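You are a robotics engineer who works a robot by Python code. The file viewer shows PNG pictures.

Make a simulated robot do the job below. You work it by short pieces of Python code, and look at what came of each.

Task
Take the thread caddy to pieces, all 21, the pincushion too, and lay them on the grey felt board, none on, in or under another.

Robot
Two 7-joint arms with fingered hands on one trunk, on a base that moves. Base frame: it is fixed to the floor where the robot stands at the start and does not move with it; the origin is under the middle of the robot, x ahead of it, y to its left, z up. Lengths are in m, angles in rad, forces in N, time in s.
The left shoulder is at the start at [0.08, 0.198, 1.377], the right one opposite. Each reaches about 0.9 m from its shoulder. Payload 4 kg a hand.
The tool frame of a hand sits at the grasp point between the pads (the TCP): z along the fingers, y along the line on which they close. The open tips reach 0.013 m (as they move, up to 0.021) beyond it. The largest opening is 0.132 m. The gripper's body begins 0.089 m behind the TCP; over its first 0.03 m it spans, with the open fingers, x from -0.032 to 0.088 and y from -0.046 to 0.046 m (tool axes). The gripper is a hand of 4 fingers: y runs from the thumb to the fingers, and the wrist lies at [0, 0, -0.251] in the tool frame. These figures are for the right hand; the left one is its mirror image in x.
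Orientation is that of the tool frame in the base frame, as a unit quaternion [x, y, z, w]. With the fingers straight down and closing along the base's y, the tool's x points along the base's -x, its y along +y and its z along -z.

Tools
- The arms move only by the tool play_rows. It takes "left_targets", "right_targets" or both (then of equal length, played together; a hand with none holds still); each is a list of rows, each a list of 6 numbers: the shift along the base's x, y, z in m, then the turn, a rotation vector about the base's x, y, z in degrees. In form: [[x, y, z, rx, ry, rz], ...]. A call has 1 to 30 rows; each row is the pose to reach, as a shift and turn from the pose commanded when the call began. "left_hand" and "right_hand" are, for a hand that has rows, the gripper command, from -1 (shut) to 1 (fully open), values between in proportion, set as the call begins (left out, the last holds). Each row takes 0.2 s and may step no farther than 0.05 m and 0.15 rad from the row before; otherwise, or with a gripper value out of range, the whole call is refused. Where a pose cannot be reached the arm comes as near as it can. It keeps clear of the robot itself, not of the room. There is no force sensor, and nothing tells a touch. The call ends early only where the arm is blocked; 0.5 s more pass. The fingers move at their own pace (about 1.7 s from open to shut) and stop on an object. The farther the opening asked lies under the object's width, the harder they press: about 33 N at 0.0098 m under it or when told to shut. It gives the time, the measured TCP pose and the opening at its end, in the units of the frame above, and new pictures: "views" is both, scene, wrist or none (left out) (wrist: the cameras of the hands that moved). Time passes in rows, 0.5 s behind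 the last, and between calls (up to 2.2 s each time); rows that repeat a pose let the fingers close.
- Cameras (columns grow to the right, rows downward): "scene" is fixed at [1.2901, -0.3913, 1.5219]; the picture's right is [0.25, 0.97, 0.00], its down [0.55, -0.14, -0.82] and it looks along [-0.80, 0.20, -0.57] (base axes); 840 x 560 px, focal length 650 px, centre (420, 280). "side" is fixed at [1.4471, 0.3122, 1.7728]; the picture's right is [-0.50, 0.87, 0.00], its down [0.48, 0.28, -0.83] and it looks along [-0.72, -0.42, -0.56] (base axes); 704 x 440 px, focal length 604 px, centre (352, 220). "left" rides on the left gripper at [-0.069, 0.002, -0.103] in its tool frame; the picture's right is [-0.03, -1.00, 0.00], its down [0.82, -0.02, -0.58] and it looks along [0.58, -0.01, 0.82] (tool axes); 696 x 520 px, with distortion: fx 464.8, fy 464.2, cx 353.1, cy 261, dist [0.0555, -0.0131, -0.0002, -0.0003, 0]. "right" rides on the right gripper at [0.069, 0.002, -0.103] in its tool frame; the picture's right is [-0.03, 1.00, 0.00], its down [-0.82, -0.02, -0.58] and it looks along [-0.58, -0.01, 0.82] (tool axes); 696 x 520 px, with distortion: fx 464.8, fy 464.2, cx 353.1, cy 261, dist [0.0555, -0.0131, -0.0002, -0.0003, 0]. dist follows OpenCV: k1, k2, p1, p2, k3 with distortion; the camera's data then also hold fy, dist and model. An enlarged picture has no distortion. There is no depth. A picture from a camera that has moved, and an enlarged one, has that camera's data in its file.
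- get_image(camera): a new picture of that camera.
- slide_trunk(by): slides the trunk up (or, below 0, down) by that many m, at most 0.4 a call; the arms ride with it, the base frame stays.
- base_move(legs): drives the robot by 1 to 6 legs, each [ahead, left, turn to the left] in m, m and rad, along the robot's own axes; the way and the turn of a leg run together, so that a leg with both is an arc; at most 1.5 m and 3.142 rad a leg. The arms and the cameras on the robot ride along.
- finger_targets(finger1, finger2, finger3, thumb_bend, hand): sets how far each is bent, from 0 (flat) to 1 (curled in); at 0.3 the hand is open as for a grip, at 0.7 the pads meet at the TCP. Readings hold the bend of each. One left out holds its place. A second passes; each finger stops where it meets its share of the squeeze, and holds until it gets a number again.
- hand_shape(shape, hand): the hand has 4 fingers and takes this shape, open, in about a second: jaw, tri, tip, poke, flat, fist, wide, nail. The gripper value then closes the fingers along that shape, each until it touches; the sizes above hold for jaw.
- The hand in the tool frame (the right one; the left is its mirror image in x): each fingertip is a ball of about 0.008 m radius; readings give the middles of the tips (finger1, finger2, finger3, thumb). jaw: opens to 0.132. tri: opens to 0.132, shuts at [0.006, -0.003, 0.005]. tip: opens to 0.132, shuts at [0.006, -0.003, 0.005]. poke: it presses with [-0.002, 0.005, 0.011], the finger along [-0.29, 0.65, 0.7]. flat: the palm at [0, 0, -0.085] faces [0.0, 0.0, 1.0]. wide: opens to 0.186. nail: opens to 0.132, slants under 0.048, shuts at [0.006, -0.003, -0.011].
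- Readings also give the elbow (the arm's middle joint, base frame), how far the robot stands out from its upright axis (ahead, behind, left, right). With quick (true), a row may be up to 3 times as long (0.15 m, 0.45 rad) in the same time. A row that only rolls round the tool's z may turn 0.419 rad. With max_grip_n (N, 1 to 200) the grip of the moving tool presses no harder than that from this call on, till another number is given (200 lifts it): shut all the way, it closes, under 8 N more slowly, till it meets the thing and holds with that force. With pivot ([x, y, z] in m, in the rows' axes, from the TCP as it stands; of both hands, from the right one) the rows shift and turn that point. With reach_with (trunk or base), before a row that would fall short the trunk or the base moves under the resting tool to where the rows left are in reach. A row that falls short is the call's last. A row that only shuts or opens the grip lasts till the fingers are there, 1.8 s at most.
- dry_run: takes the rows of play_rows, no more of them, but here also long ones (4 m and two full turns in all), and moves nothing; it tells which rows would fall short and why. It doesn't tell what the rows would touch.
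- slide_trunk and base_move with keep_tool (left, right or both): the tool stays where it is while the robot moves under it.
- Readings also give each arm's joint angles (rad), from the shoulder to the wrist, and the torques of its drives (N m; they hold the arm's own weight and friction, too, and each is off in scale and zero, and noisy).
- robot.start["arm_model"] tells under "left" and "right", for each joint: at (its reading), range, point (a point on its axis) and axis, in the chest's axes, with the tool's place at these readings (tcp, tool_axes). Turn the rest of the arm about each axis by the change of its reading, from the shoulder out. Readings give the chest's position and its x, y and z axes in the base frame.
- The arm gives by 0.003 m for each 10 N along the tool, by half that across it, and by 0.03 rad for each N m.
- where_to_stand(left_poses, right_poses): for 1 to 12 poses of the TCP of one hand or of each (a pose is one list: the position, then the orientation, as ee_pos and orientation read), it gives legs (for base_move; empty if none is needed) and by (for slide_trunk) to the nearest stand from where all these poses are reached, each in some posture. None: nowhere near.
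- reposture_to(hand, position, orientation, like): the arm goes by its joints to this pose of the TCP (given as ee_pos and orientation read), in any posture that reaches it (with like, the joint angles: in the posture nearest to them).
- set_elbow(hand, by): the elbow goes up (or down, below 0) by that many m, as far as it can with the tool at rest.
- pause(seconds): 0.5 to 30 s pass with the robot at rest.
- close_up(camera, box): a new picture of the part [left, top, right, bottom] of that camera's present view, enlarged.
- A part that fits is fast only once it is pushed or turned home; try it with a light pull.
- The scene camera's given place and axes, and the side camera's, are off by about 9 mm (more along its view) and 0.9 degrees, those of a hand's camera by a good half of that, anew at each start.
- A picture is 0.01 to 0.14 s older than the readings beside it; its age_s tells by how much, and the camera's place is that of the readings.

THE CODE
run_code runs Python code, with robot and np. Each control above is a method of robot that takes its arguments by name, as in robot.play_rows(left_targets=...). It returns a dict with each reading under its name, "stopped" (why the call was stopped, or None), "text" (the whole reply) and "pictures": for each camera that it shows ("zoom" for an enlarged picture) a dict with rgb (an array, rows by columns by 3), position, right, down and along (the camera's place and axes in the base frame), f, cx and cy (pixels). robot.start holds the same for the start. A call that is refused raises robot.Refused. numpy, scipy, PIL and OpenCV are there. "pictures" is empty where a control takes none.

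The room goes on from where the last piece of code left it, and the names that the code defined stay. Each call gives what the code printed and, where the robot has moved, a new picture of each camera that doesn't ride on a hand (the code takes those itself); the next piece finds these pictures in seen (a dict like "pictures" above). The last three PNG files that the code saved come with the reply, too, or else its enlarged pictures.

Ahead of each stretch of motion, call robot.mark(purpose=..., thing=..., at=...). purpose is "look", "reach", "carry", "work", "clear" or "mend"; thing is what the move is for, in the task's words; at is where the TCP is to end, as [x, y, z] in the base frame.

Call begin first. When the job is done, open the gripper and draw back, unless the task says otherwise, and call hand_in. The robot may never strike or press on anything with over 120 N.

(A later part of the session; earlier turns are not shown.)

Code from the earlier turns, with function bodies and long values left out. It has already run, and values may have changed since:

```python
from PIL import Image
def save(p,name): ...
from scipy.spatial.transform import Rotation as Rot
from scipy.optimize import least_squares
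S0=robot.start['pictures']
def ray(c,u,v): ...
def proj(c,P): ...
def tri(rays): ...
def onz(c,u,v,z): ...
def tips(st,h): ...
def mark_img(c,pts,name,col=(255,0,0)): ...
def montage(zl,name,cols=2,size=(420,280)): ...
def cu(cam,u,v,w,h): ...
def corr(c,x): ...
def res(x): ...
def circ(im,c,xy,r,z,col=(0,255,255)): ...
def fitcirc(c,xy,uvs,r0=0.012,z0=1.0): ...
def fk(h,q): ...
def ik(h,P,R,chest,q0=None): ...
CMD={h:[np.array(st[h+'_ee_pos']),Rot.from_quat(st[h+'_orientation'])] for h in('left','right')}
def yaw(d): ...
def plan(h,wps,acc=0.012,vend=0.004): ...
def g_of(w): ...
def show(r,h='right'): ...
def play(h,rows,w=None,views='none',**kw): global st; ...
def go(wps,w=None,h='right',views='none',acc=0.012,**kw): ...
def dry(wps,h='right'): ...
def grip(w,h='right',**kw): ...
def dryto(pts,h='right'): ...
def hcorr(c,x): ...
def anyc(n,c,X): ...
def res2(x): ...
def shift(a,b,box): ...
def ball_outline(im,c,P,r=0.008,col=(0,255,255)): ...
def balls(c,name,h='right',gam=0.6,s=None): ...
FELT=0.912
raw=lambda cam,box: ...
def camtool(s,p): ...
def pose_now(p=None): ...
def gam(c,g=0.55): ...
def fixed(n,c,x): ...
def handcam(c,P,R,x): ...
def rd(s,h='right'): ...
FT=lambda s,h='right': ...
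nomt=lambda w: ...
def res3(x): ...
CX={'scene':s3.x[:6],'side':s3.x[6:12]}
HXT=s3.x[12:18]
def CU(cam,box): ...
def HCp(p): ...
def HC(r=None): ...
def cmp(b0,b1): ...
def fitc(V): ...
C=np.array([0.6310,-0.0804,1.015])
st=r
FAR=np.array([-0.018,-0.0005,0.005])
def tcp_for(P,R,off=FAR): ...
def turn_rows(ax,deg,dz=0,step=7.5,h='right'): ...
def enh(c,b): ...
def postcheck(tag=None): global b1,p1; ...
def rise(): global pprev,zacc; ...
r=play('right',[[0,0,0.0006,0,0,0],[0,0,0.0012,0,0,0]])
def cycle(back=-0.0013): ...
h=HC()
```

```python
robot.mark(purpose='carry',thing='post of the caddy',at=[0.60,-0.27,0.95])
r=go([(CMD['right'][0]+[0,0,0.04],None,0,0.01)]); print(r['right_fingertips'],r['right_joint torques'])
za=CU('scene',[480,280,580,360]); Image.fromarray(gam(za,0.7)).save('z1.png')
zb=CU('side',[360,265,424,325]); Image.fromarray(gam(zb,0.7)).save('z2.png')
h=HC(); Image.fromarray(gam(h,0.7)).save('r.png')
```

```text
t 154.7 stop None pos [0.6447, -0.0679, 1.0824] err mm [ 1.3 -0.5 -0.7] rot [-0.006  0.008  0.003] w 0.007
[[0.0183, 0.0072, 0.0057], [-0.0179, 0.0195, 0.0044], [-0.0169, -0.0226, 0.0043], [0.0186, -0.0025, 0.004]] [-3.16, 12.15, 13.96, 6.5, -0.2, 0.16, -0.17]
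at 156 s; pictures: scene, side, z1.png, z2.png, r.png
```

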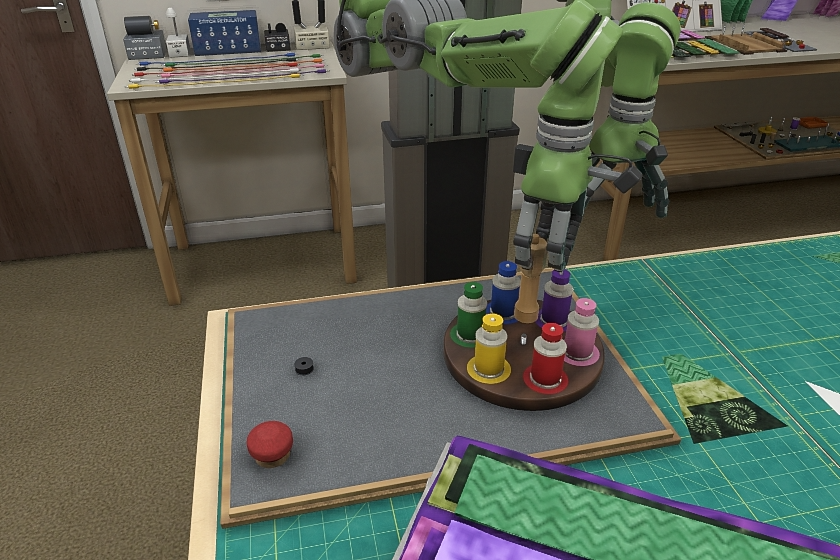

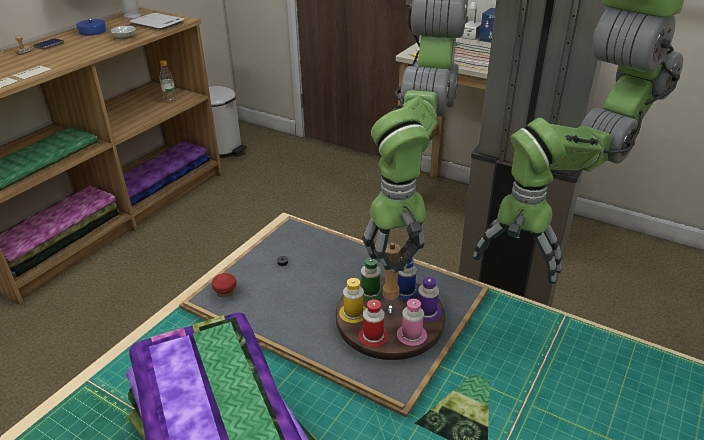

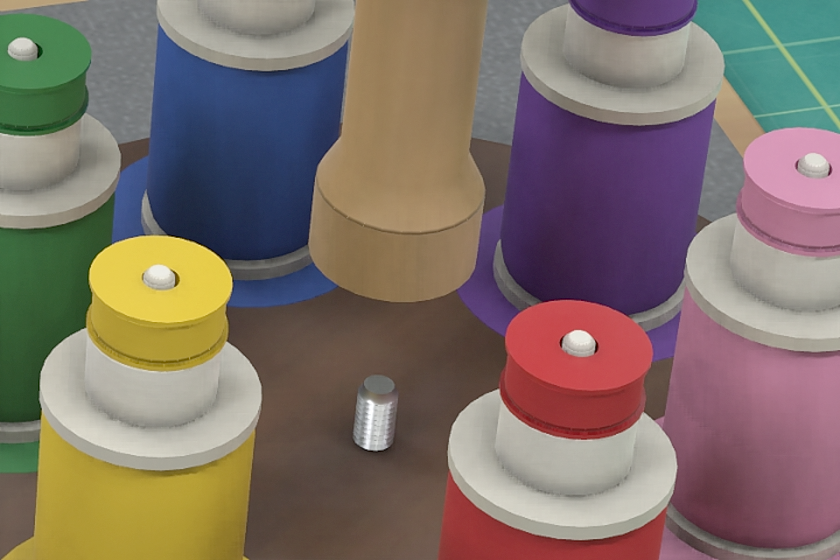

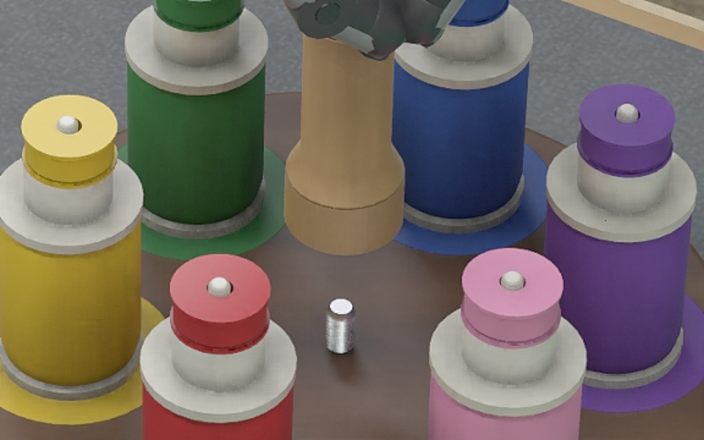

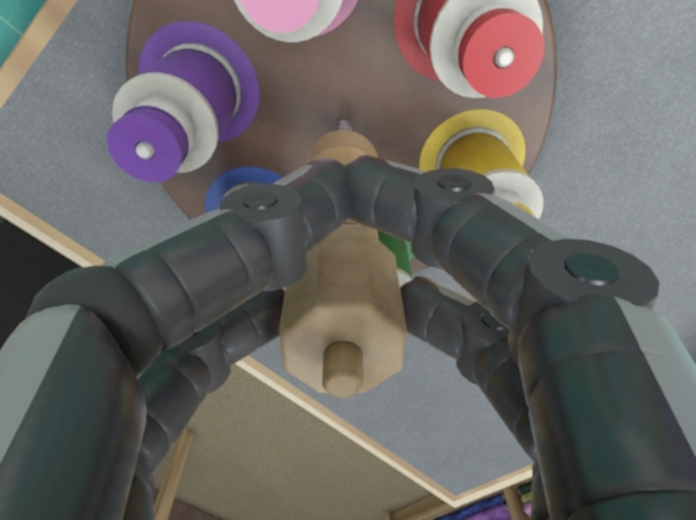

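```python
def fit_two(obsl,x0):
    # level circle (cx,cy,z) with radius x0[3] from edge pixels in several cameras
    def f(x): return [np.linalg.norm(onz(c,u,v,x[2])[:2]-x[:2])-x[3] for c,uvs in obsl for u,v in uvs]
    s=least_squares(f,x0,x_scale=0.001); return s.x.round(4),np.abs(s.fun).max().round(4)
print(fit_two([(za,[(309,243),(330,281),(400,302),(455,289),(477,258)]),(zb,[(284,213),(305,243),(343,253),(385,241),(403,215)])],[0.631,-0.08,0.98,0.016]))
print('stud',tri([ray(za,379,384),ray(zb,341,306)]))
print(pose_now()[0], CMD['right'][0])
pp=np.array([0.770,-0.004])
for yw in (20,60,100,140):
    Pa=tcp_for([pp[0],pp[1],1.009],yaw(yw)); Pb=Pa+[0,0,0.11]
    q,e,er=ik('right',Pa,yaw(yw),np.array([0.11,0,1.427])); q2,e2,_=ik('right',Pb,yaw(yw),np.array([0.11,0,1.427])); print(yw,q.round(2),round(e,1),q2.round(2),round(e2,1))
```

```text
(array([ 0.6308, -0.0816,  0.9811,  0.0159]), np.float64(0.0005))
stud (array([ 0.63085363, -0.0810738 ,  0.94806753]), [np.float64(9.063210167094875e-06), np.float64(9.063210167039318e-06)])
[ 0.64650706 -0.06727473  1.08183852] [ 0.64341592 -0.06735796  1.0831    ]
20 [-0.32  0.81  0.27  0.6   2.44  2.08  0.84] 0.0 [-0.32  0.84  0.43  0.66  2.15  2.51  0.55] 0.0
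60 [-0.3   0.84  0.27  0.55  2.46  2.04  0.14] 0.0 [-0.3   0.86  0.46  0.59  2.2   2.45 -0.12] 0.0
100 [-0.29  0.95  0.19  0.48  2.5   1.96 -0.52] 0.0 [-0.29  0.93  0.42  0.5   2.27  2.35 -0.76] 0.0
140 [-0.3   1.12  0.01  0.39  2.56  1.84 -1.16] 0.0 [-0.3   1.04  0.33  0.43  2.33  2.25 -1.39] 0.0
at 158 s; pictures: none, as the robot has not moved
```

```python
def planp(wps,off,h='right',acc=0.012):
    # like plan, but the waypoints are for the point off of the tool
    P0,R0=CMD[h]; keep=CMD[h]; CMD[h]=[P0+R0.apply(off),R0]
    try: rows=plan(h,wps,acc=acc)
    finally: CMD[h]=keep
    for r_ in rows:
        R=Rot.from_rotvec(np.radians(r_[3:]))*R0; r_[:3]+=R0.apply(off)-R.apply(off)
    return rows
def run(rows,w=None,h='right',views='none',**kw):
    assert len(rows)<=30,len(rows)
    t=robot.dry_run(**{h+'_targets':np.asarray(rows).tolist()})['text']
    if 'every row' not in t: print(t); raise RuntimeError('not in reach')
    return play(h,rows,w,views,**kw)
OFFP=np.array([-0.018,-0.001,0.102])   # the post's foot in the tool frame
foot=CMD['right'][0]+CMD['right'][1].apply(OFFP); print(foot)
wp=[((foot[0],foot[1],1.04),yaw(195),0.015,0.04),((pp[0]-0.002,pp[1],1.04),yaw(105),0.02,0.045),((pp[0]-0.002,pp[1],0.935),yaw(70),0.005,0.04),((pp[0]-0.002,pp[1],0.9118),yaw(70),0,0.008)]
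rows=planp(wp,OFFP); print(len(rows))
for r_ in rows: print((CMD['right'][0]+r_[:3]+(Rot.from_rotvec(np.radians(r_[3:]))*CMD['right'][1]).apply(OFFP)).round(3),r_[5].round(0),end='; ')
robot.mark(purpose='carry',thing='post of the caddy',at=list(CMD['right'][0]+rows[-1][:3]))
r=run(rows); print(r['right_joint torques'],r['right_joint angles'])
u,v=proj(fixed('side',S0['side'],CX['side']),[pp[0],pp[1],0.97]); zb=CU('side',[u-64,v-45,u+64,v+35]); save(zb,'z2.png')
u,v=proj(fixed('scene',S0['scene'],CX['scene']),[pp[0],pp[1],0.97]); za=CU('scene',[u-90,v-65,u+90,v+55]); save(za,'z1.png')
```

```text
[ 0.63062843 -0.08006543  0.9811    ]
27
[ 0.631 -0.08   0.984] -2.0; [ 0.631 -0.08   0.991] -5.0; [ 0.631 -0.08   1.001] -11.0; [ 0.631 -0.08   1.012] -18.0; [ 0.631 -0.08   1.024] -24.0; [ 0.631 -0.08   1.036] -31.0; [ 0.639 -0.076  1.04 ] -38.0; [ 0.65  -0.069  1.04 ] -46.0; [ 0.662 -0.063  1.04 ] -53.0; [ 0.673 -0.056  1.04 ] -61.0; [ 0.685 -0.05   1.04 ] -69.0; [ 0.696 -0.044  1.04 ] -76.0; [ 0.708 -0.037  1.04 ] -84.0; [ 0.72  -0.031  1.04 ] -91.0; [ 0.731 -0.024  1.04 ] -99.0; [ 0.743 -0.018  1.04 ] -106.0; [ 0.754 -0.012  1.04 ] -114.0; [ 0.765 -0.006  1.039] -121.0; [ 0.768 -0.004  1.024] -128.0; [ 0.768 -0.004  1.004] -135.0; [ 0.768 -0.004  0.984] -142.0; [ 0.768 -0.004  0.963] -149.0; [ 0.768 -0.004  0.947] -154.0; [ 0.768 -0.004  0.936] -157.0; [ 0.768 -0.004  0.927] -158.0; [ 0.768 -0.004  0.919] -158.0; [ 0.768 -0.004  0.912] -158.0; t 163.6 stop None pos [0.7625, -0.0208, 1.0146] err mm [ 1.6 -0.2  0.8] rot [0.003 0.002 0.001] w 0.007
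[-3.3, 18.45, 13.28, 6.36, -0.09, 0.0, -0.09] [-0.298, 0.852, 0.222, 0.674, 2.384, 2.173, -0.112]
at 164 s; pictures: scene, side, z2.png, z1.png
```

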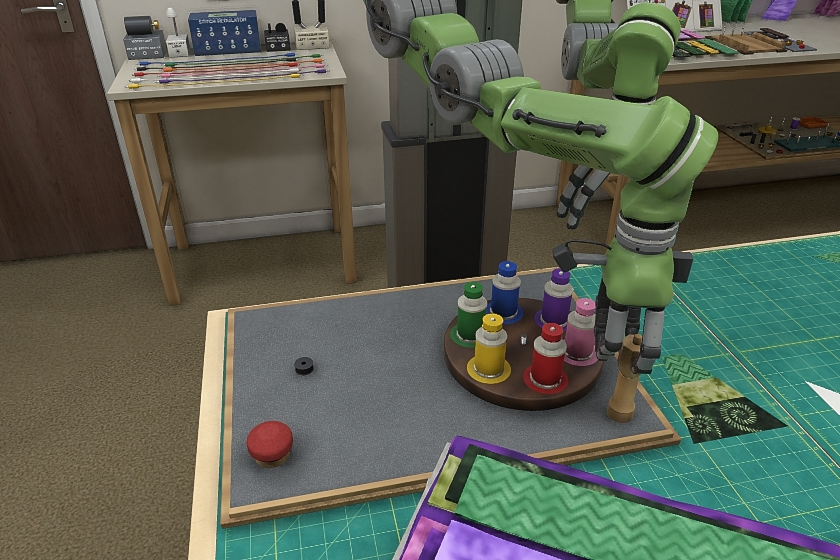

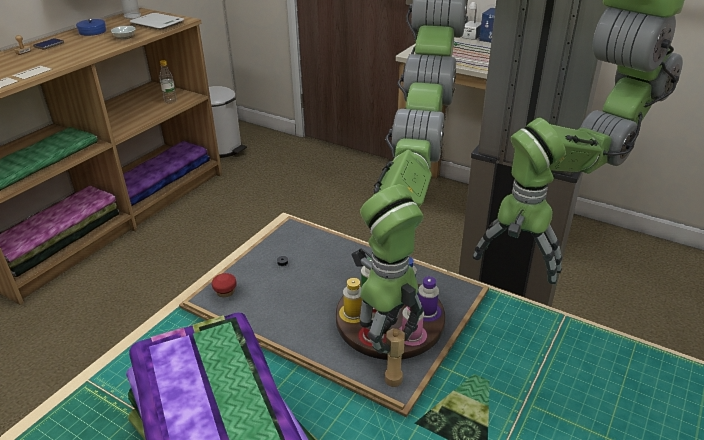

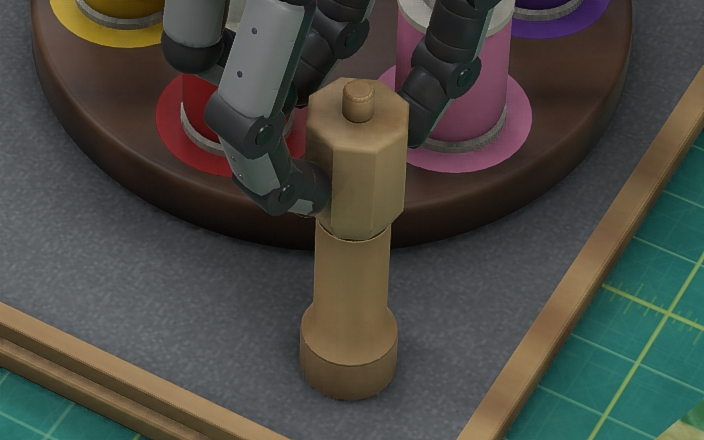

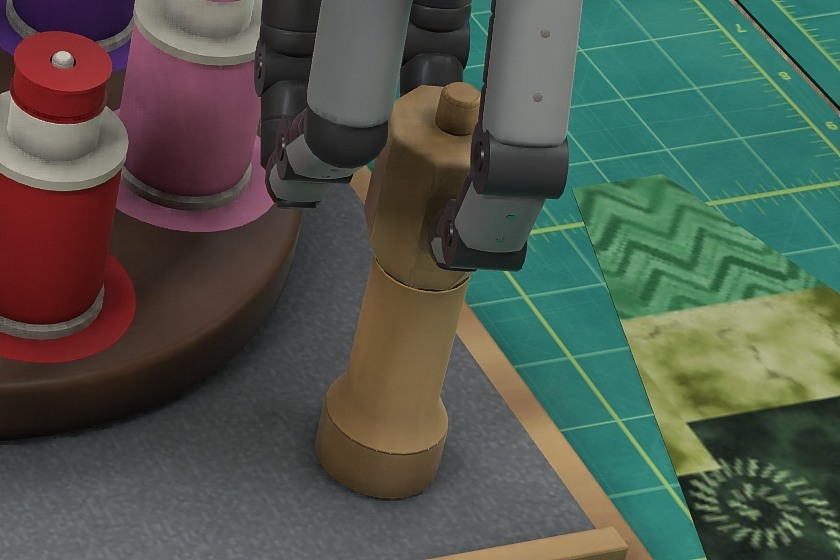

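```python
ft=fit_two([(za,[(316,450),(335,485),(385,499),(425,488),(441,462)]),(zb,[(300,365),(318,393),(350,401),(383,392),(396,368)])],[0.77,-0.004,0.913,0.016]); print(ft)
print(tri([ray(za,461,92),ray(zb,359,88)]))
```

```text
(array([ 0.768 , -0.0046,  0.9131,  0.0162]), np.float64(0.0011))
(array([ 0.76770027, -0.00506218,  1.03836806]), [np.float64(7.0070250872240725e-06), np.float64(7.0070250870515725e-06)])
at 164 s; pictures: none, as the robot has not moved
```

```python
CC=np.array([0.6308,-0.0811]); A0=0.9
ANG=dict(red=0,pink=60,purple=120,blue=180,green=240,yellow=300)
PIN={k:CC+0.074*np.array([np.cos(np.radians(a+A0)),np.sin(np.radians(a+A0))]) for k,a in ANG.items()}
OB={'post':[(0.768,-0.0048,0.0175,0.912,1.028),(0.768,-0.0048,0.005,1.028,1.039)],'cushion':[(0.7275,-0.431,0.027,0.912,0.956)],'black':[(0.5842,-0.3792,0.0127,0.912,0.923)],
    'base':[(*CC,0.11,0.912,0.9345),(*CC,0.004,0.934,0.948)]}
for k,p in PIN.items():
    OB['spool '+k]=[(*p,0.02,0.934,0.991),(*p,0.012,0.991,1.004)]; OB['bobbin '+k]=[(*p,0.0127,1.004,1.015)]; OB['pin '+k]=[(*p,0.003,0.934,1.018)]
def hand_spheres(w):
    y0=w/2+0.008; sl=np.interp(w,[0,0.06,0.132],[0.018,0.013,0.0]); dz=np.interp(w,[0,0.06,0.132],[0.014,0.019,0.023])
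    ch=[(y0,0.005,0.009),(y0+sl,0.005-dz,0.0115),(np.interp(w,[0,0.06,0.132],[0.04,0.056,0.062]),-0.043,0.012),(0.028,-0.088,0.012)]
    S=[]
    for a,b in zip(ch[:-1],ch[1:]):
        for t in np.linspace(0,1,5):
            y,z,r=np.array(a)*(1-t)+np.array(b)*t
            for sx in(1,-1):
                for sy in(1,-1): S.append((0.018*sx,y*sy,z,r))
    for z in(-0.11,-0.13):
        for x in(-0.013,0.013):
            for y in(-0.026,0,0.026): S.append((x,y,z,0.023))
    S+=[(0.05,0,-0.115,0.012),(0.073,0,-0.108,0.02),(-0.04,0,-0.11,0.014),(-0.04,0,-0.135,0.014),(0,0,-0.18,0.04),(0,0,-0.22,0.045),(0,0,-0.26,0.06)]
    return np.array(S)
def clear(rows,w,skip=(),extra=None,h='right',start=None,floor=True):
    P0,R0=start or CMD[h]; S=hand_spheres(w)
    if extra is not None: S=np.vstack([S,extra])
    rr=np.vstack([np.zeros(6),rows]); best={}
    for i in range(len(rr)-1):
        for t in(0.33,0.67,1):
            r_=rr[i]*(1-t)+rr[i+1]*t; W=P0+r_[:3]+(Rot.from_rotvec(np.radians(r_[3:]))*R0).apply(S[:,:3])
            for n,cs_ in OB.items():
                if n in skip: continue
                for x,y,r,z0,z1 in cs_:
                    dr=np.hypot(W[:,0]-x,W[:,1]-y)-r; dz=np.maximum(z0-W[:,2],W[:,2]-z1)
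                    d=(np.where((dr>0)&(dz>0),np.hypot(dr,dz),np.maximum(dr,dz))-S[:,3]).min()
                    if d<best.get(n,(9,))[0]: best[n]=(round(d,4),i)
            if floor:
                d=(W[:,2]-S[:,3]-FELT).min()
                if d<best.get('felt',(9,))[0]: best['felt']=(round(d,4),i)
    return [(n,float(a),b) for n,(a,b) in sorted(best.items(),key=lambda kv:kv[1])[:4]]
BIAS=np.array([-0.0008,0,0.0008]); ZB=1.0115; WB=0.044
cur_pt=lambda off=FAR: CMD['right'][0]+CMD['right'][1].apply(off)
p=cur_pt(); tg=np.r_[PIN['red'],ZB]+BIAS
wp=[(p+[0,0,0.042],None,0.012,0.02),(tg+[0,0,0.036],yaw(0),0.012,0.04),(tg,yaw(0),0,0.012)]
rows=planp(wp,FAR); print(len(rows),clear(rows,WB))
```

```text
16 [('post', 0.0022, 0), ('bobbin pink', 0.0034, 15), ('bobbin yellow', 0.0049, 15), ('bobbin red', 0.0078, 15)]
at 164 s; pictures: none, as the robot has not moved
```

```python
WB=0.046
p=cur_pt(); tg=np.r_[PIN['blue'],ZB]+BIAS
wp=[(p+[0,0,0.05],None,0.012,0.02),(tg+[0,0,0.04],yaw(0),0.02,0.04),(tg,yaw(0),0,0.012)]
rows=planp(wp,FAR); print(len(rows),clear(rows,WB))
robot.mark(purpose='clear',thing='post of the caddy',at=list(CMD['right'][0]+[0,0,0.05]))
r=grip(WB); print(r['right_fingertips'])
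robot.mark(purpose='reach',thing='blue bobbin',at=list(CMD['right'][0]+rows[-1][:3]))
r=run(rows); print(r['right_fingertips'],r['right_joint angles'])
def toolcam(c): return handcam(c,np.zeros(3),Rot.identity(),HXT)
def view_pinch(name='r.png',r_=0.0127,zt=0.0015,off=FAR):
    z=raw('right',[230,220,460,400]); c=toolcam(z); im=gam(z,0.75)
    circ(im,c,off,r_,zt); circ(im,c,off,0.003,zt)
    for P in FT(st): ball_outline(im,c,P,col=(255,255,0))
    Image.fromarray(im).save(name); return c
c=view_pinch()
```

```text
17 [('post', 0.0032, 0), ('bobbin blue', 0.0088, 16), ('spool blue', 0.0113, 16), ('pin blue', 0.0185, 16)]
t 165.2 stop None pos [0.7625, -0.0206, 1.0146] err mm [ 1.6 -0.   0.8] rot [0.003 0.002 0.001] w 0.0455
[[0.0177, 0.0298, 0.0046], [-0.0171, 0.0314, 0.0045], [-0.0179, -0.0309, 0.0049], [0.0177, -0.0309, 0.0051]]
t 169.0 stop None pos [0.5372, -0.0806, 1.0184] err mm [-0.8  1.2  1.1] rot [-0.002 -0.004  0.006] w 0.0458
[[0.0177, 0.0298, 0.0046], [-0.0171, 0.0314, 0.0045], [-0.0179, -0.0309, 0.0049], [0.0177, -0.0309, 0.0051]] [-0.325, -0.389, 1.159, 1.281, 1.895, 2.801, 0.648]
at 169 s; pictures: scene, side, r.png
```

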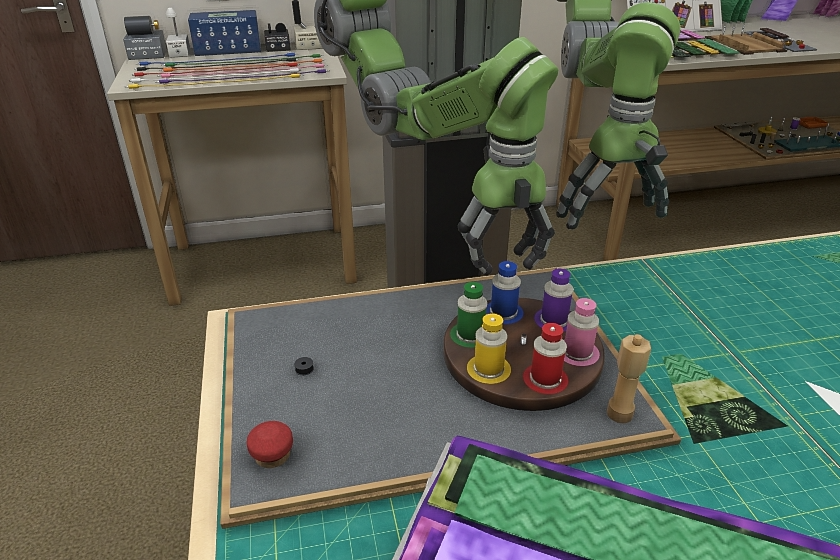

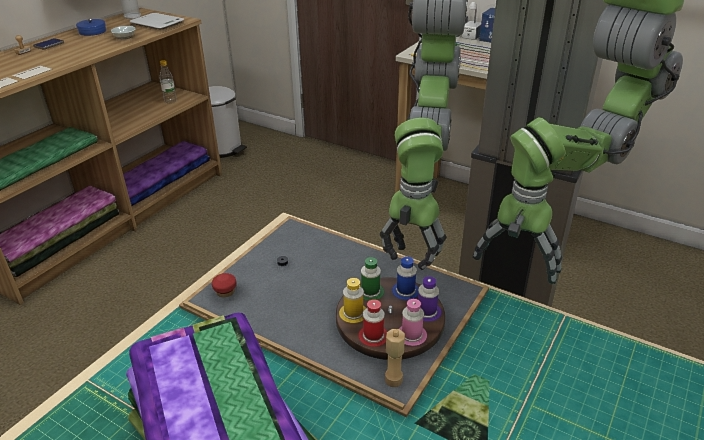

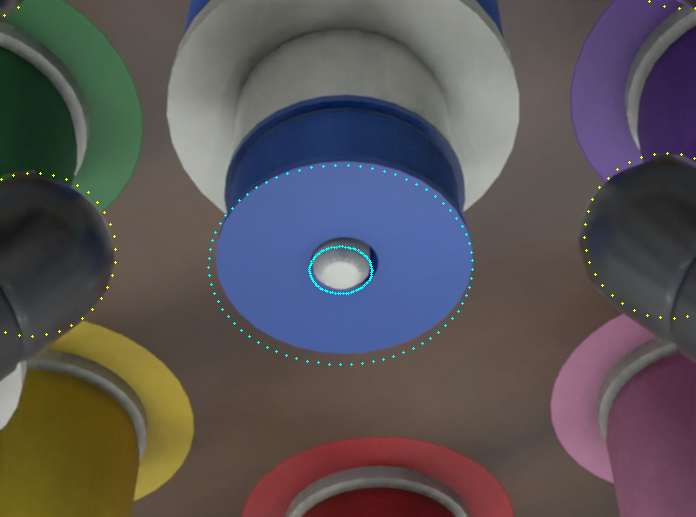

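```python
r=play('right',[[0,0,-0.0015,0,0,0]]*4,w=0.0,max_grip_n=8); print(r['right_fingertips'],r['right_joint torques'])
c=view_pinch()
u,v=proj(fixed('scene',S0['scene'],CX['scene']),[*PIN['blue'],1.012]); balls(CU('scene',[u-45,v-30,u+45,v+30]),'z1.png')
u,v=proj(fixed('side',S0['side'],CX['side']),[*PIN['blue'],1.012]); balls(CU('side',[u-32,v-20,u+32,v+20]),'z2.png')
```

```text
t 170.3 stop None pos [0.5378, -0.0807, 1.0165] err mm [-0.2  1.1  0.7] rot [-0.002 -0.004  0.006] w 0.0142
[[0.0184, 0.0153, 0.0052], [-0.018, 0.0199, 0.006], [-0.0179, -0.0199, 0.006], [0.0175, -0.0134, 0.0051]] [-3.25, 6.39, 12.07, 6.1, -0.17, 0.07, -0.14]
at 171 s; pictures: scene, side, r.png, z1.png, z2.png
```

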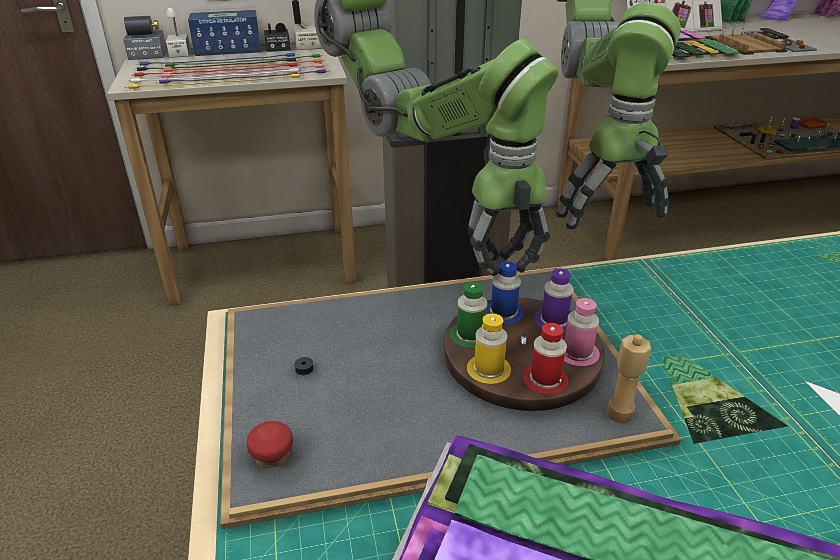

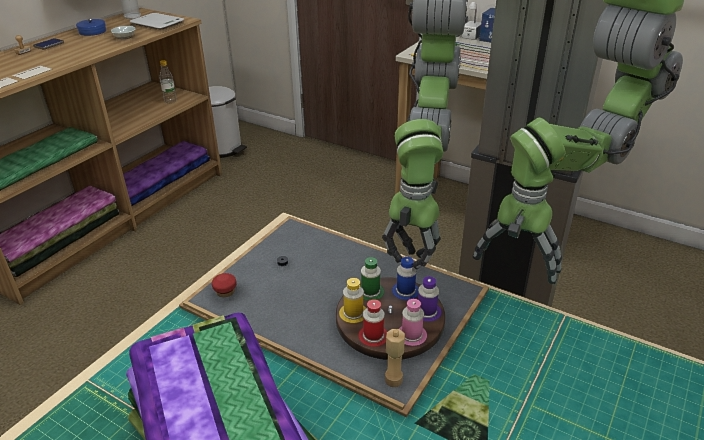

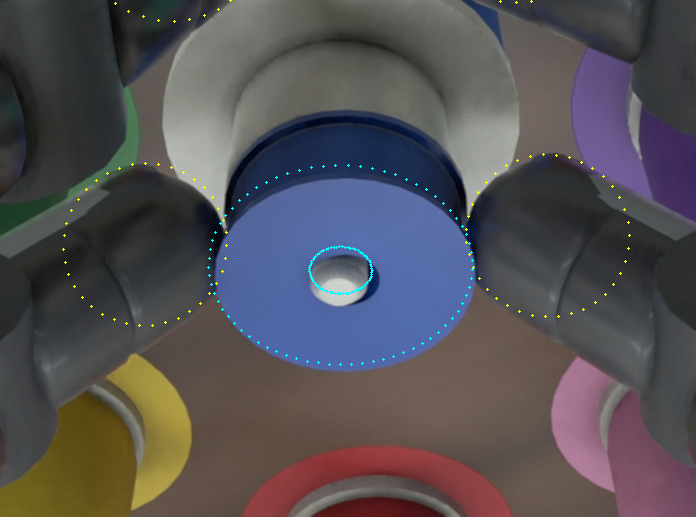

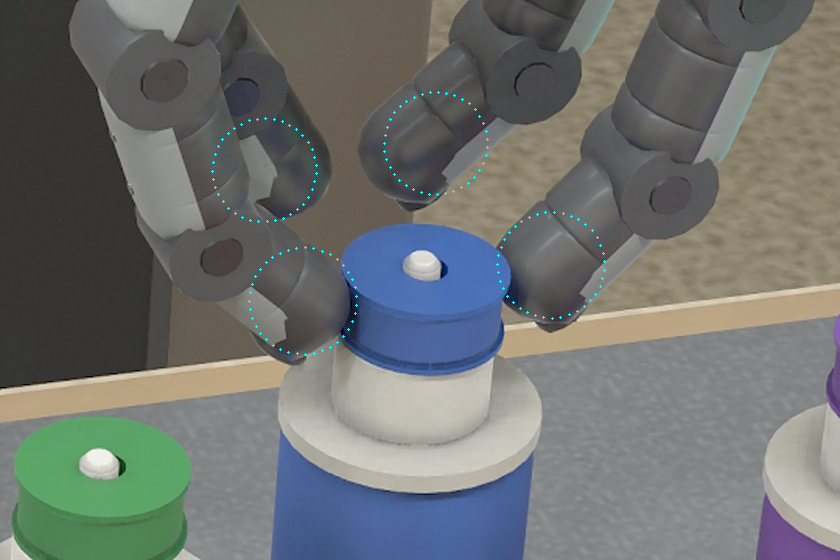

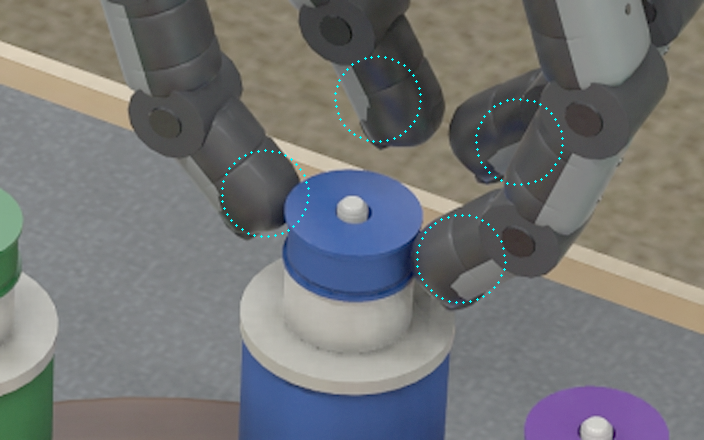

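```python
BOBSPOT={k:np.array([x,-0.443]) for k,x in zip(['blue','green','purple','yellow','pink','red'],[0.668,0.628,0.588,0.548,0.508,0.468])}
def carry_bobbin(k):
    p=cur_pt(); s_=BOBSPOT[k]; e=np.r_[s_,0.9218]+BIAS
    d=s_-p[:2]; L=np.linalg.norm(d); f=min(0.6,(abs(p[1]+0.2)+0.0)/L+0.05)
    m=np.r_[p[:2]+d*f,1.042]
    wp=[(np.r_[p[:2],1.045],None,0.012,0.012),(m,yaw(0),0.04,0.04),(e+[0,0,0.05],yaw(0),0.025,0.04),(e,yaw(0),0,0.012)]
    rows=planp(wp,FAR); c_=clear(rows,0.022,skip=('bobbin '+k,),extra=[(-0.018,0,0.004,0.004)]); print(len(rows),c_)
    robot.mark(purpose='carry',thing=k+' bobbin',at=list(CMD['right'][0]+rows[-1][:3]))
    r=run(rows); print(r['right_fingertips'])
    OB['bobbin '+k]=[(*s_,0.0127,0.912,0.923)]
def near_pic(P,name,cam='scene',w=45):
    u,v=proj(fixed(cam,S0[cam],CX[cam]),P); k_=1.5 if cam=='scene' else 1.6
    c=CU(cam,[max(0,u-w),v-w/k_,u+w,v+w/k_]); Image.fromarray(gam(c,0.8)).save(name); return c
carry_bobbin('blue')
c=view_pinch(); near_pic([*BOBSPOT['blue'],0.925],'z1.png'); near_pic([*PIN['blue'],1.0],'z2.png')
```

```text
17 [('pin blue', -0.0061, 0), ('felt', 0.0016, 16), ('spool blue', 0.0027, 0), ('pin green', 0.0179, 5)]
t 174.6 stop None pos [0.6485, -0.4438, 0.9269] err mm [-0.7 -1.3 -0.7] rot [ 0.    -0.004  0.006] w 0.006
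[[0.0184, 0.0066, 0.0044], [-0.0176, 0.0173, 0.0046], [-0.0183, -0.0191, 0.0049], [0.0181, -0.0053, 0.0031]]
at 175 s; pictures: scene, side, r.png, z1.png, z2.png
```

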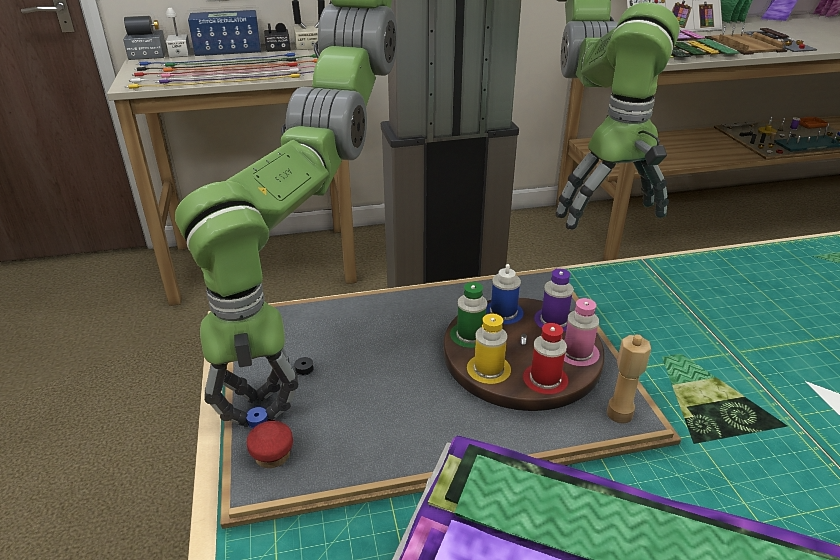

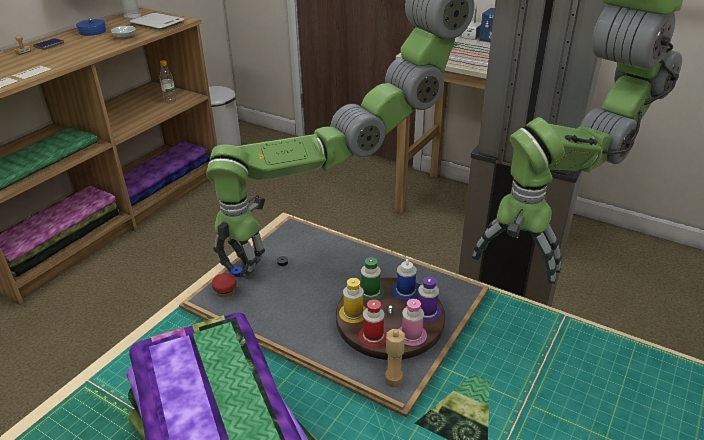

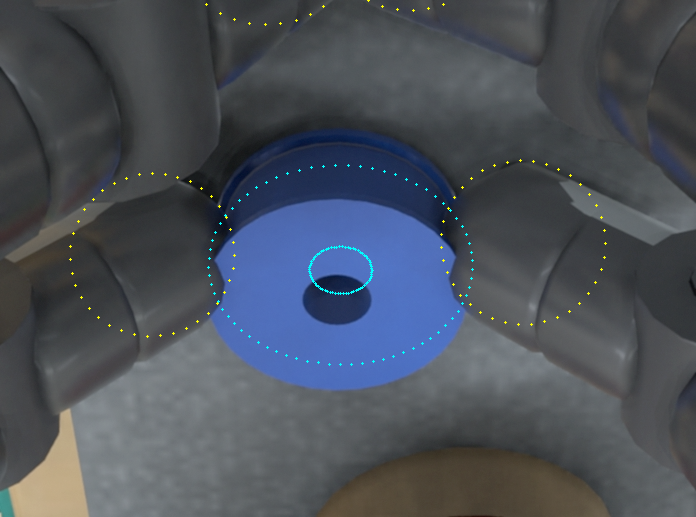

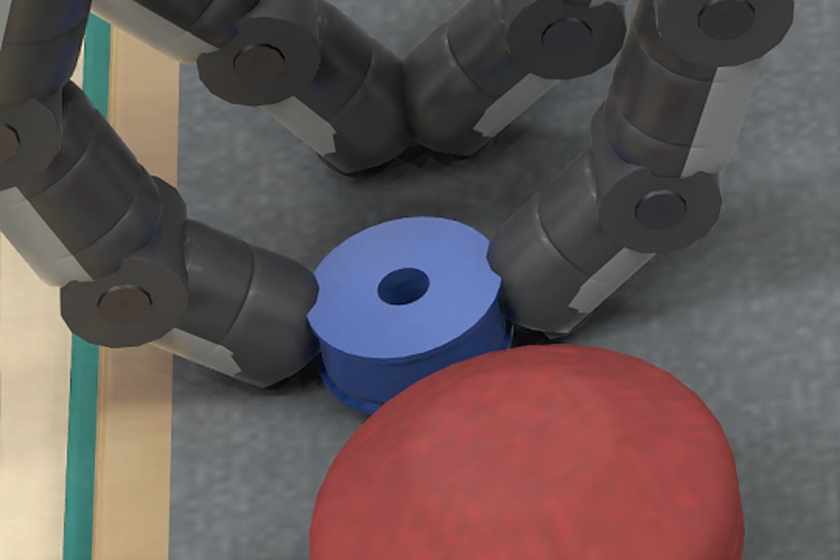

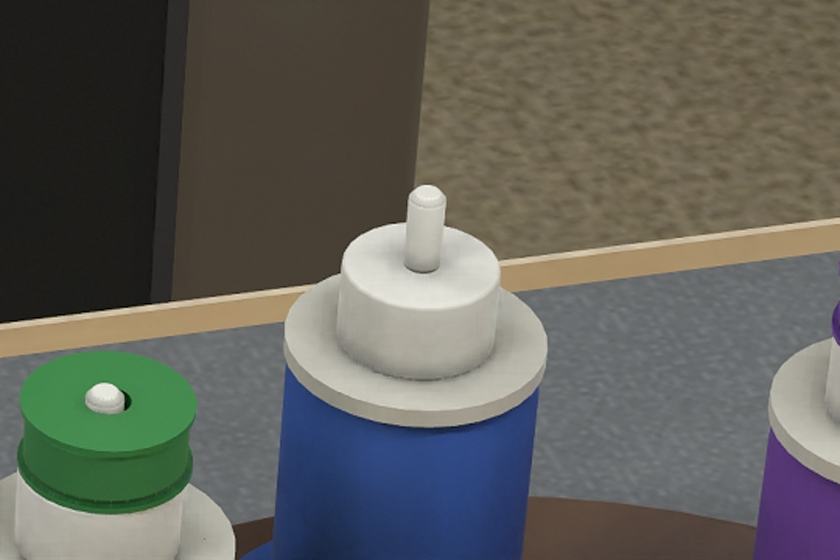

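```python
u,v=proj(fixed('scene',S0['scene'],CX['scene']),[*PIN['blue'],1.0]); z=CU('scene',[u-24,v-18,u+24,v+14]); save(z,'z1.png')
u,v=proj(fixed('side',S0['side'],CX['side']),[*PIN['blue'],1.0]); z=CU('side',[u-20,v-14,u+20,v+11]); save(z,'z2.png')
```

```text
at 175 s; pictures: z1.png, z2.png
```

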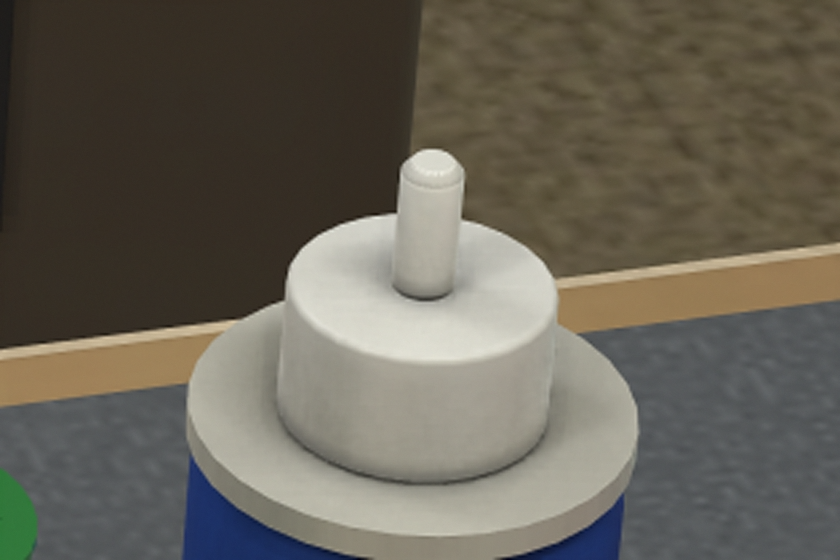

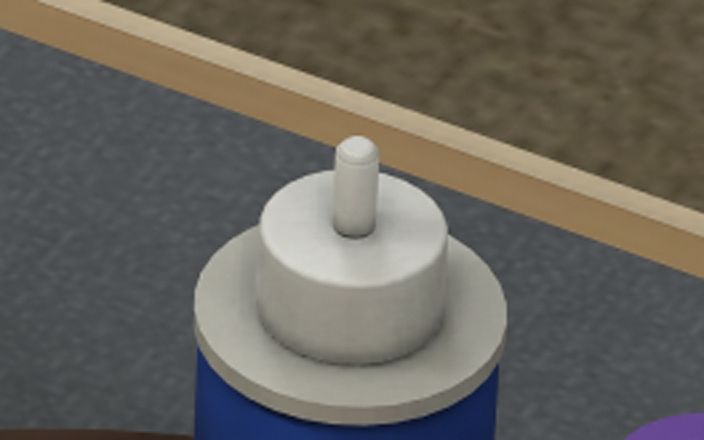

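```python
WB=0.044; ZB=1.0112
def release_and_reach(prev,k,z=None,thing=None,w=None,via_z=1.045):
    w=w or WB
    robot.mark(purpose='clear',thing=prev,at=list(CMD['right'][0]+[0,0,0.04]))
    p=cur_pt(); tg=np.r_[PIN[k],z or ZB]+BIAS
    d=tg[:2]-p[:2]; f=min(0.8,max(0.3,(-0.21-p[1])/d[1]))
    wp=[(p+[0,0,0.055],None,0.025,0.02),(np.r_[p[:2]+d*f,via_z],yaw(0),0.04,0.04),(np.r_[tg[:2],via_z+0.003],yaw(0),0.015,0.035),(tg,yaw(0),0,0.012)]
    rows=planp(wp,FAR); c_=clear(rows,w); print(len(rows),c_)
    assert min(a for n,a,b in c_ if n!='felt')>0.002
    grip(w)
    robot.mark(purpose='reach',thing=thing or k+' bobbin',at=list(CMD['right'][0]+rows[-1][:3]))
    r=run(rows); return r
r=release_and_reach('blue bobbin','green')
c=view_pinch(); near_pic([*BOBSPOT['blue'],0.925],'z1.png')
```

```text
14 [('felt', 0.0049, 0), ('bobbin green', 0.0078, 13), ('bobbin blue', 0.0081, 0), ('pin blue', 0.0081, 13)]
t 176.1 stop None pos [0.6504, -0.4444, 0.9262] err mm [ 1.2 -1.9 -1.4] rot [ 0.    -0.004  0.006] w 0.0446
t 179.2 stop None pos [0.5771, -0.1454, 1.0167] err mm [ 1.1 -0.1 -0.3] rot [ 0.002 -0.004  0.004] w 0.0446
at 179 s; pictures: scene, side, r.png, z1.png
```

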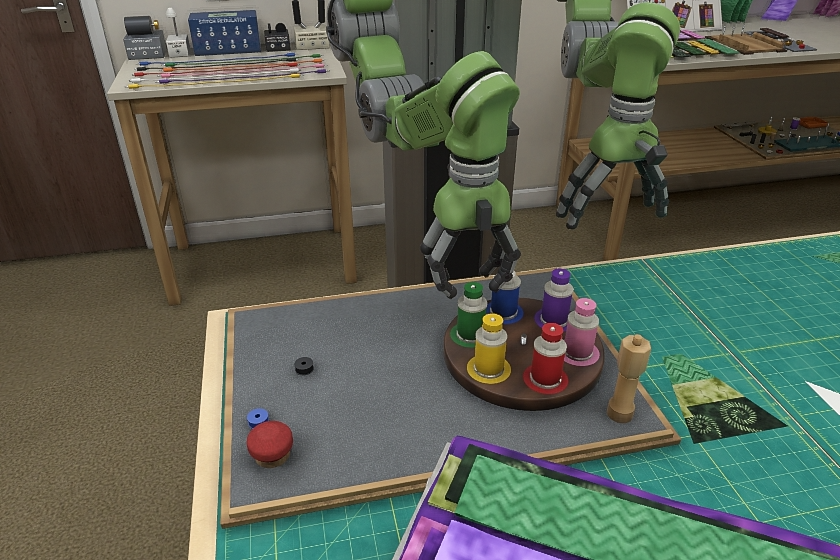

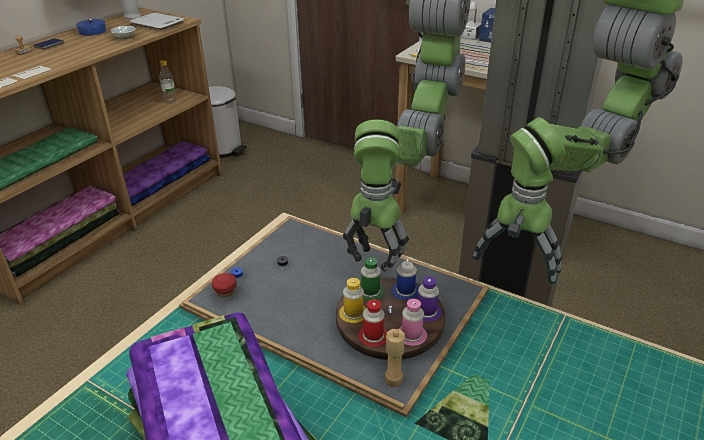

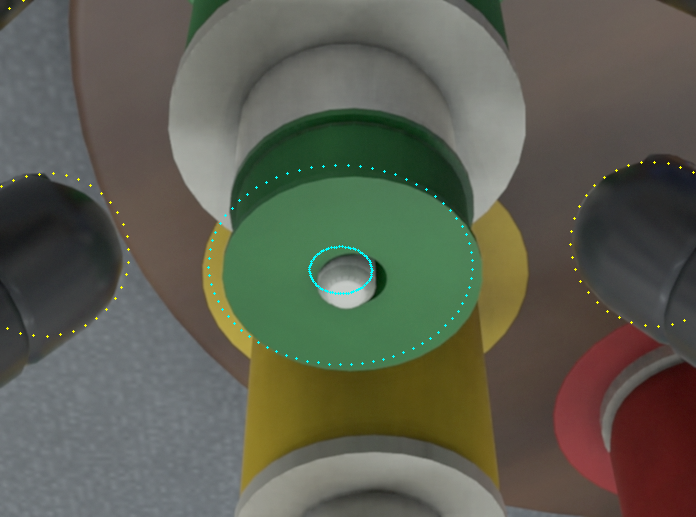

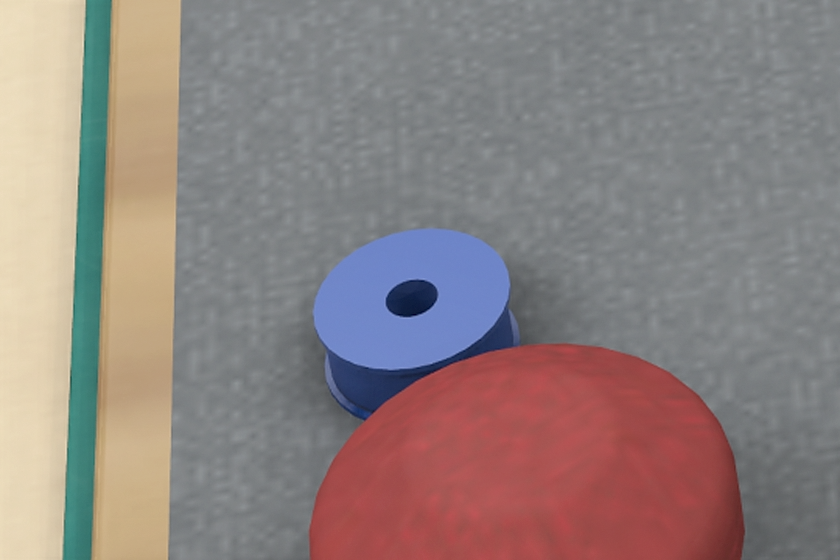

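```python
def gap(): f=FT(st); return f[1,1]-f[2,1]-0.016
def do_bobbin(k):
    robot.mark(purpose='reach',thing=k+' bobbin',at=list(CMD['right'][0]))
    r=grip(0.0,max_grip_n=8); print('gap',gap().round(4),r['right_fingertips']); assert 0.016<gap()<0.027
    carry_bobbin(k); assert 0.016<gap()<0.027
do_bobbin('green'); view_pinch('z2.png')
r=release_and_reach('green bobbin','purple')
c=view_pinch(); near_pic([*BOBSPOT['green'],0.925],'z1.png')
```

```text
t 184.4 stop None pos [0.5771, -0.1455, 1.0167] err mm [ 1.1 -0.2 -0.3] rot [ 0.002 -0.004  0.004] w 0.0072
gap 0.0193 [[0.0178, 0.0063, 0.0039], [-0.0185, 0.0175, 0.0045], [-0.0175, -0.0178, 0.005], [0.0178, -0.0064, 0.0032]]
15 [('pin green', -0.0061, 0), ('felt', 0.0016, 14), ('spool green', 0.0037, 0), ('black', 0.0109, 14)]
t 188.7 stop None pos [0.6096, -0.4403, 0.9254] err mm [ 0.4  2.2 -2.2] rot [ 0.002 -0.004  0.004] w 0.0072
[[0.0178, 0.0063, 0.0039], [-0.0185, 0.0175, 0.0045], [-0.0175, -0.0178, 0.005], [0.0178, -0.0064, 0.0032]]
18 [('felt', 0.0047, 0), ('bobbin purple', 0.0078, 17), ('bobbin green', 0.008, 0), ('black', 0.0082, 0)]
t 189.8 stop None pos [0.6097, -0.4403, 0.9254] err mm [ 0.5  2.2 -2.2] rot [ 0.002 -0.004  0.004] w 0.0447
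t 194.0 stop None pos [0.5746, -0.0164, 1.0168] err mm [ 0.6  0.7 -0.2] rot [ 0.    -0.004  0.004] w 0.0445
at 194 s; pictures: scene, side, z2.png, r.png, z1.png
```

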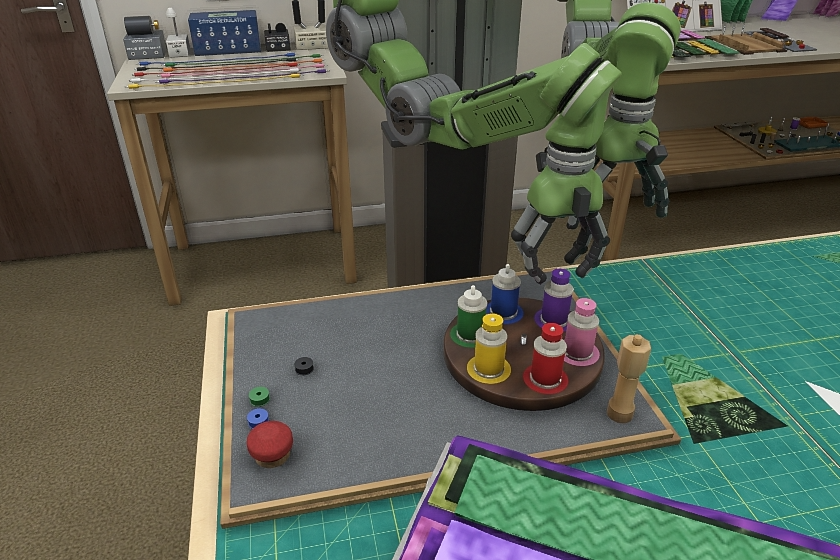

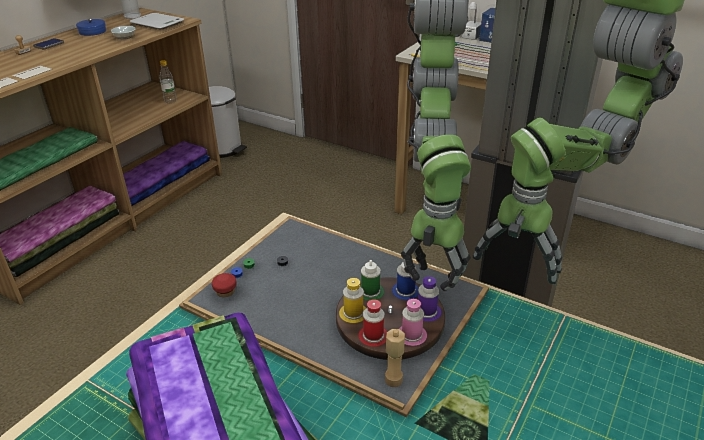

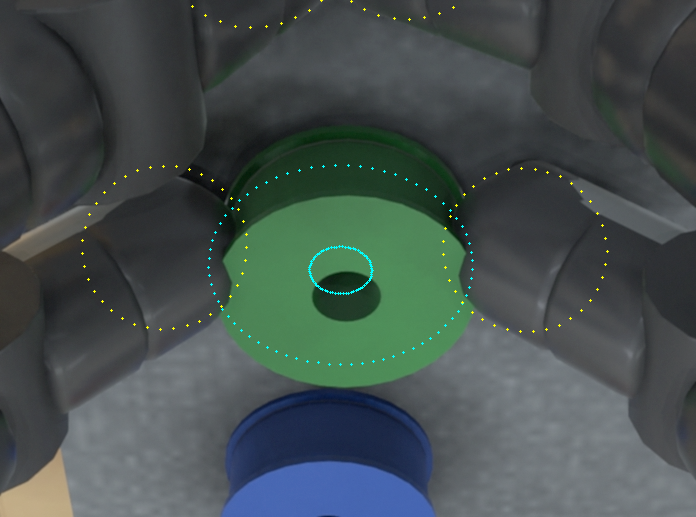

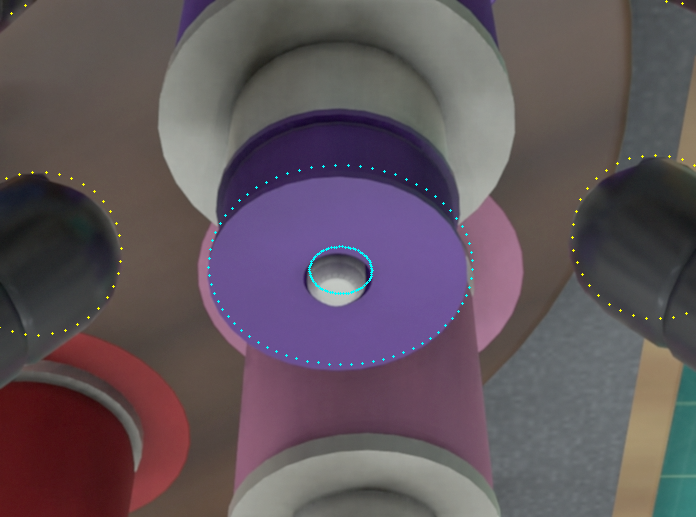

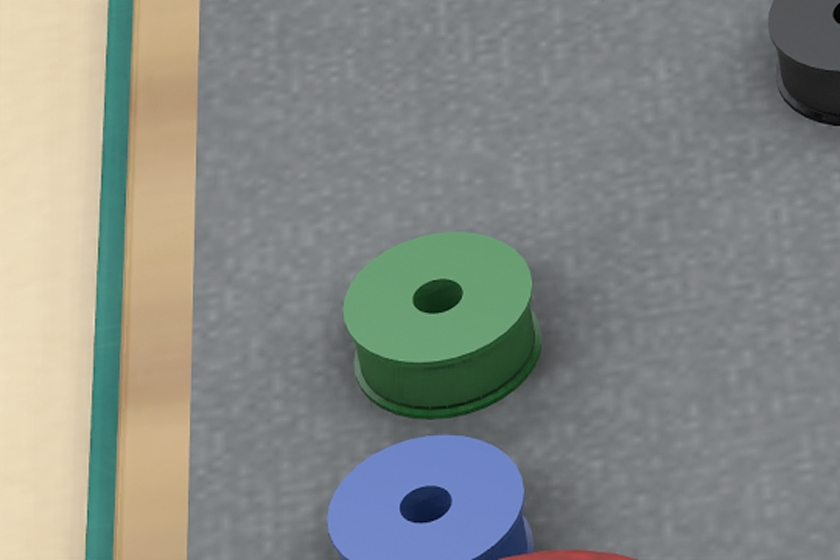

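```python
def do_bobbin(k):
    robot.mark(purpose='reach',thing=k+' bobbin',at=list(CMD['right'][0]))
    r=grip(0.015,max_grip_n=8); print('gap',gap().round(4),r['right_fingertips']); assert 0.016<gap()<0.0238
    carry_bobbin(k); assert 0.016<gap()<0.027
do_bobbin('purple'); view_pinch('z2.png')
r=release_and_reach('purple bobbin','yellow')
c=view_pinch(); near_pic([*BOBSPOT['purple'],0.925],'z1.png',w=60)
```

```text
t 195.4 stop None pos [0.5746, -0.0163, 1.0169] err mm [ 0.6  0.8 -0.1] rot [ 0.002 -0.004  0.004] w 0.0152
gap 0.0223 [[0.0183, 0.0117, 0.0047], [-0.0179, 0.0192, 0.0056], [-0.0182, -0.0191, 0.0061], [0.0185, -0.014, 0.0049]]
18 [('pin purple', -0.006, 0), ('felt', 0.0016, 17), ('spool purple', 0.0038, 0), ('black', 0.0104, 17)]
t 199.5 stop None pos [0.5702, -0.4423, 0.9257] err mm [ 1.   0.2 -1.9] rot [ 0.002 -0.004  0.004] w 0.0153
[[0.0181, 0.0147, 0.0049], [-0.0177, 0.0163, 0.0061], [-0.0185, -0.0166, 0.0062], [0.018, -0.0161, 0.0048]]
15 [('felt', 0.0046, 0), ('black', 0.0075, 0), ('bobbin yellow', 0.0078, 14), ('bobbin purple', 0.008, 0)]
t 200.6 stop None pos [0.5704, -0.4422, 0.9252] err mm [ 1.2  0.3 -2.4] rot [ 0.002 -0.004  0.004] w 0.0432
t 204.6 stop None pos [0.651, -0.1447, 1.0162] err mm [ 1.  -0.6 -0.8] rot [ 0.002 -0.004  0.004] w 0.0435
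at 205 s; pictures: scene, side, z2.png, r.png, z1.png
```

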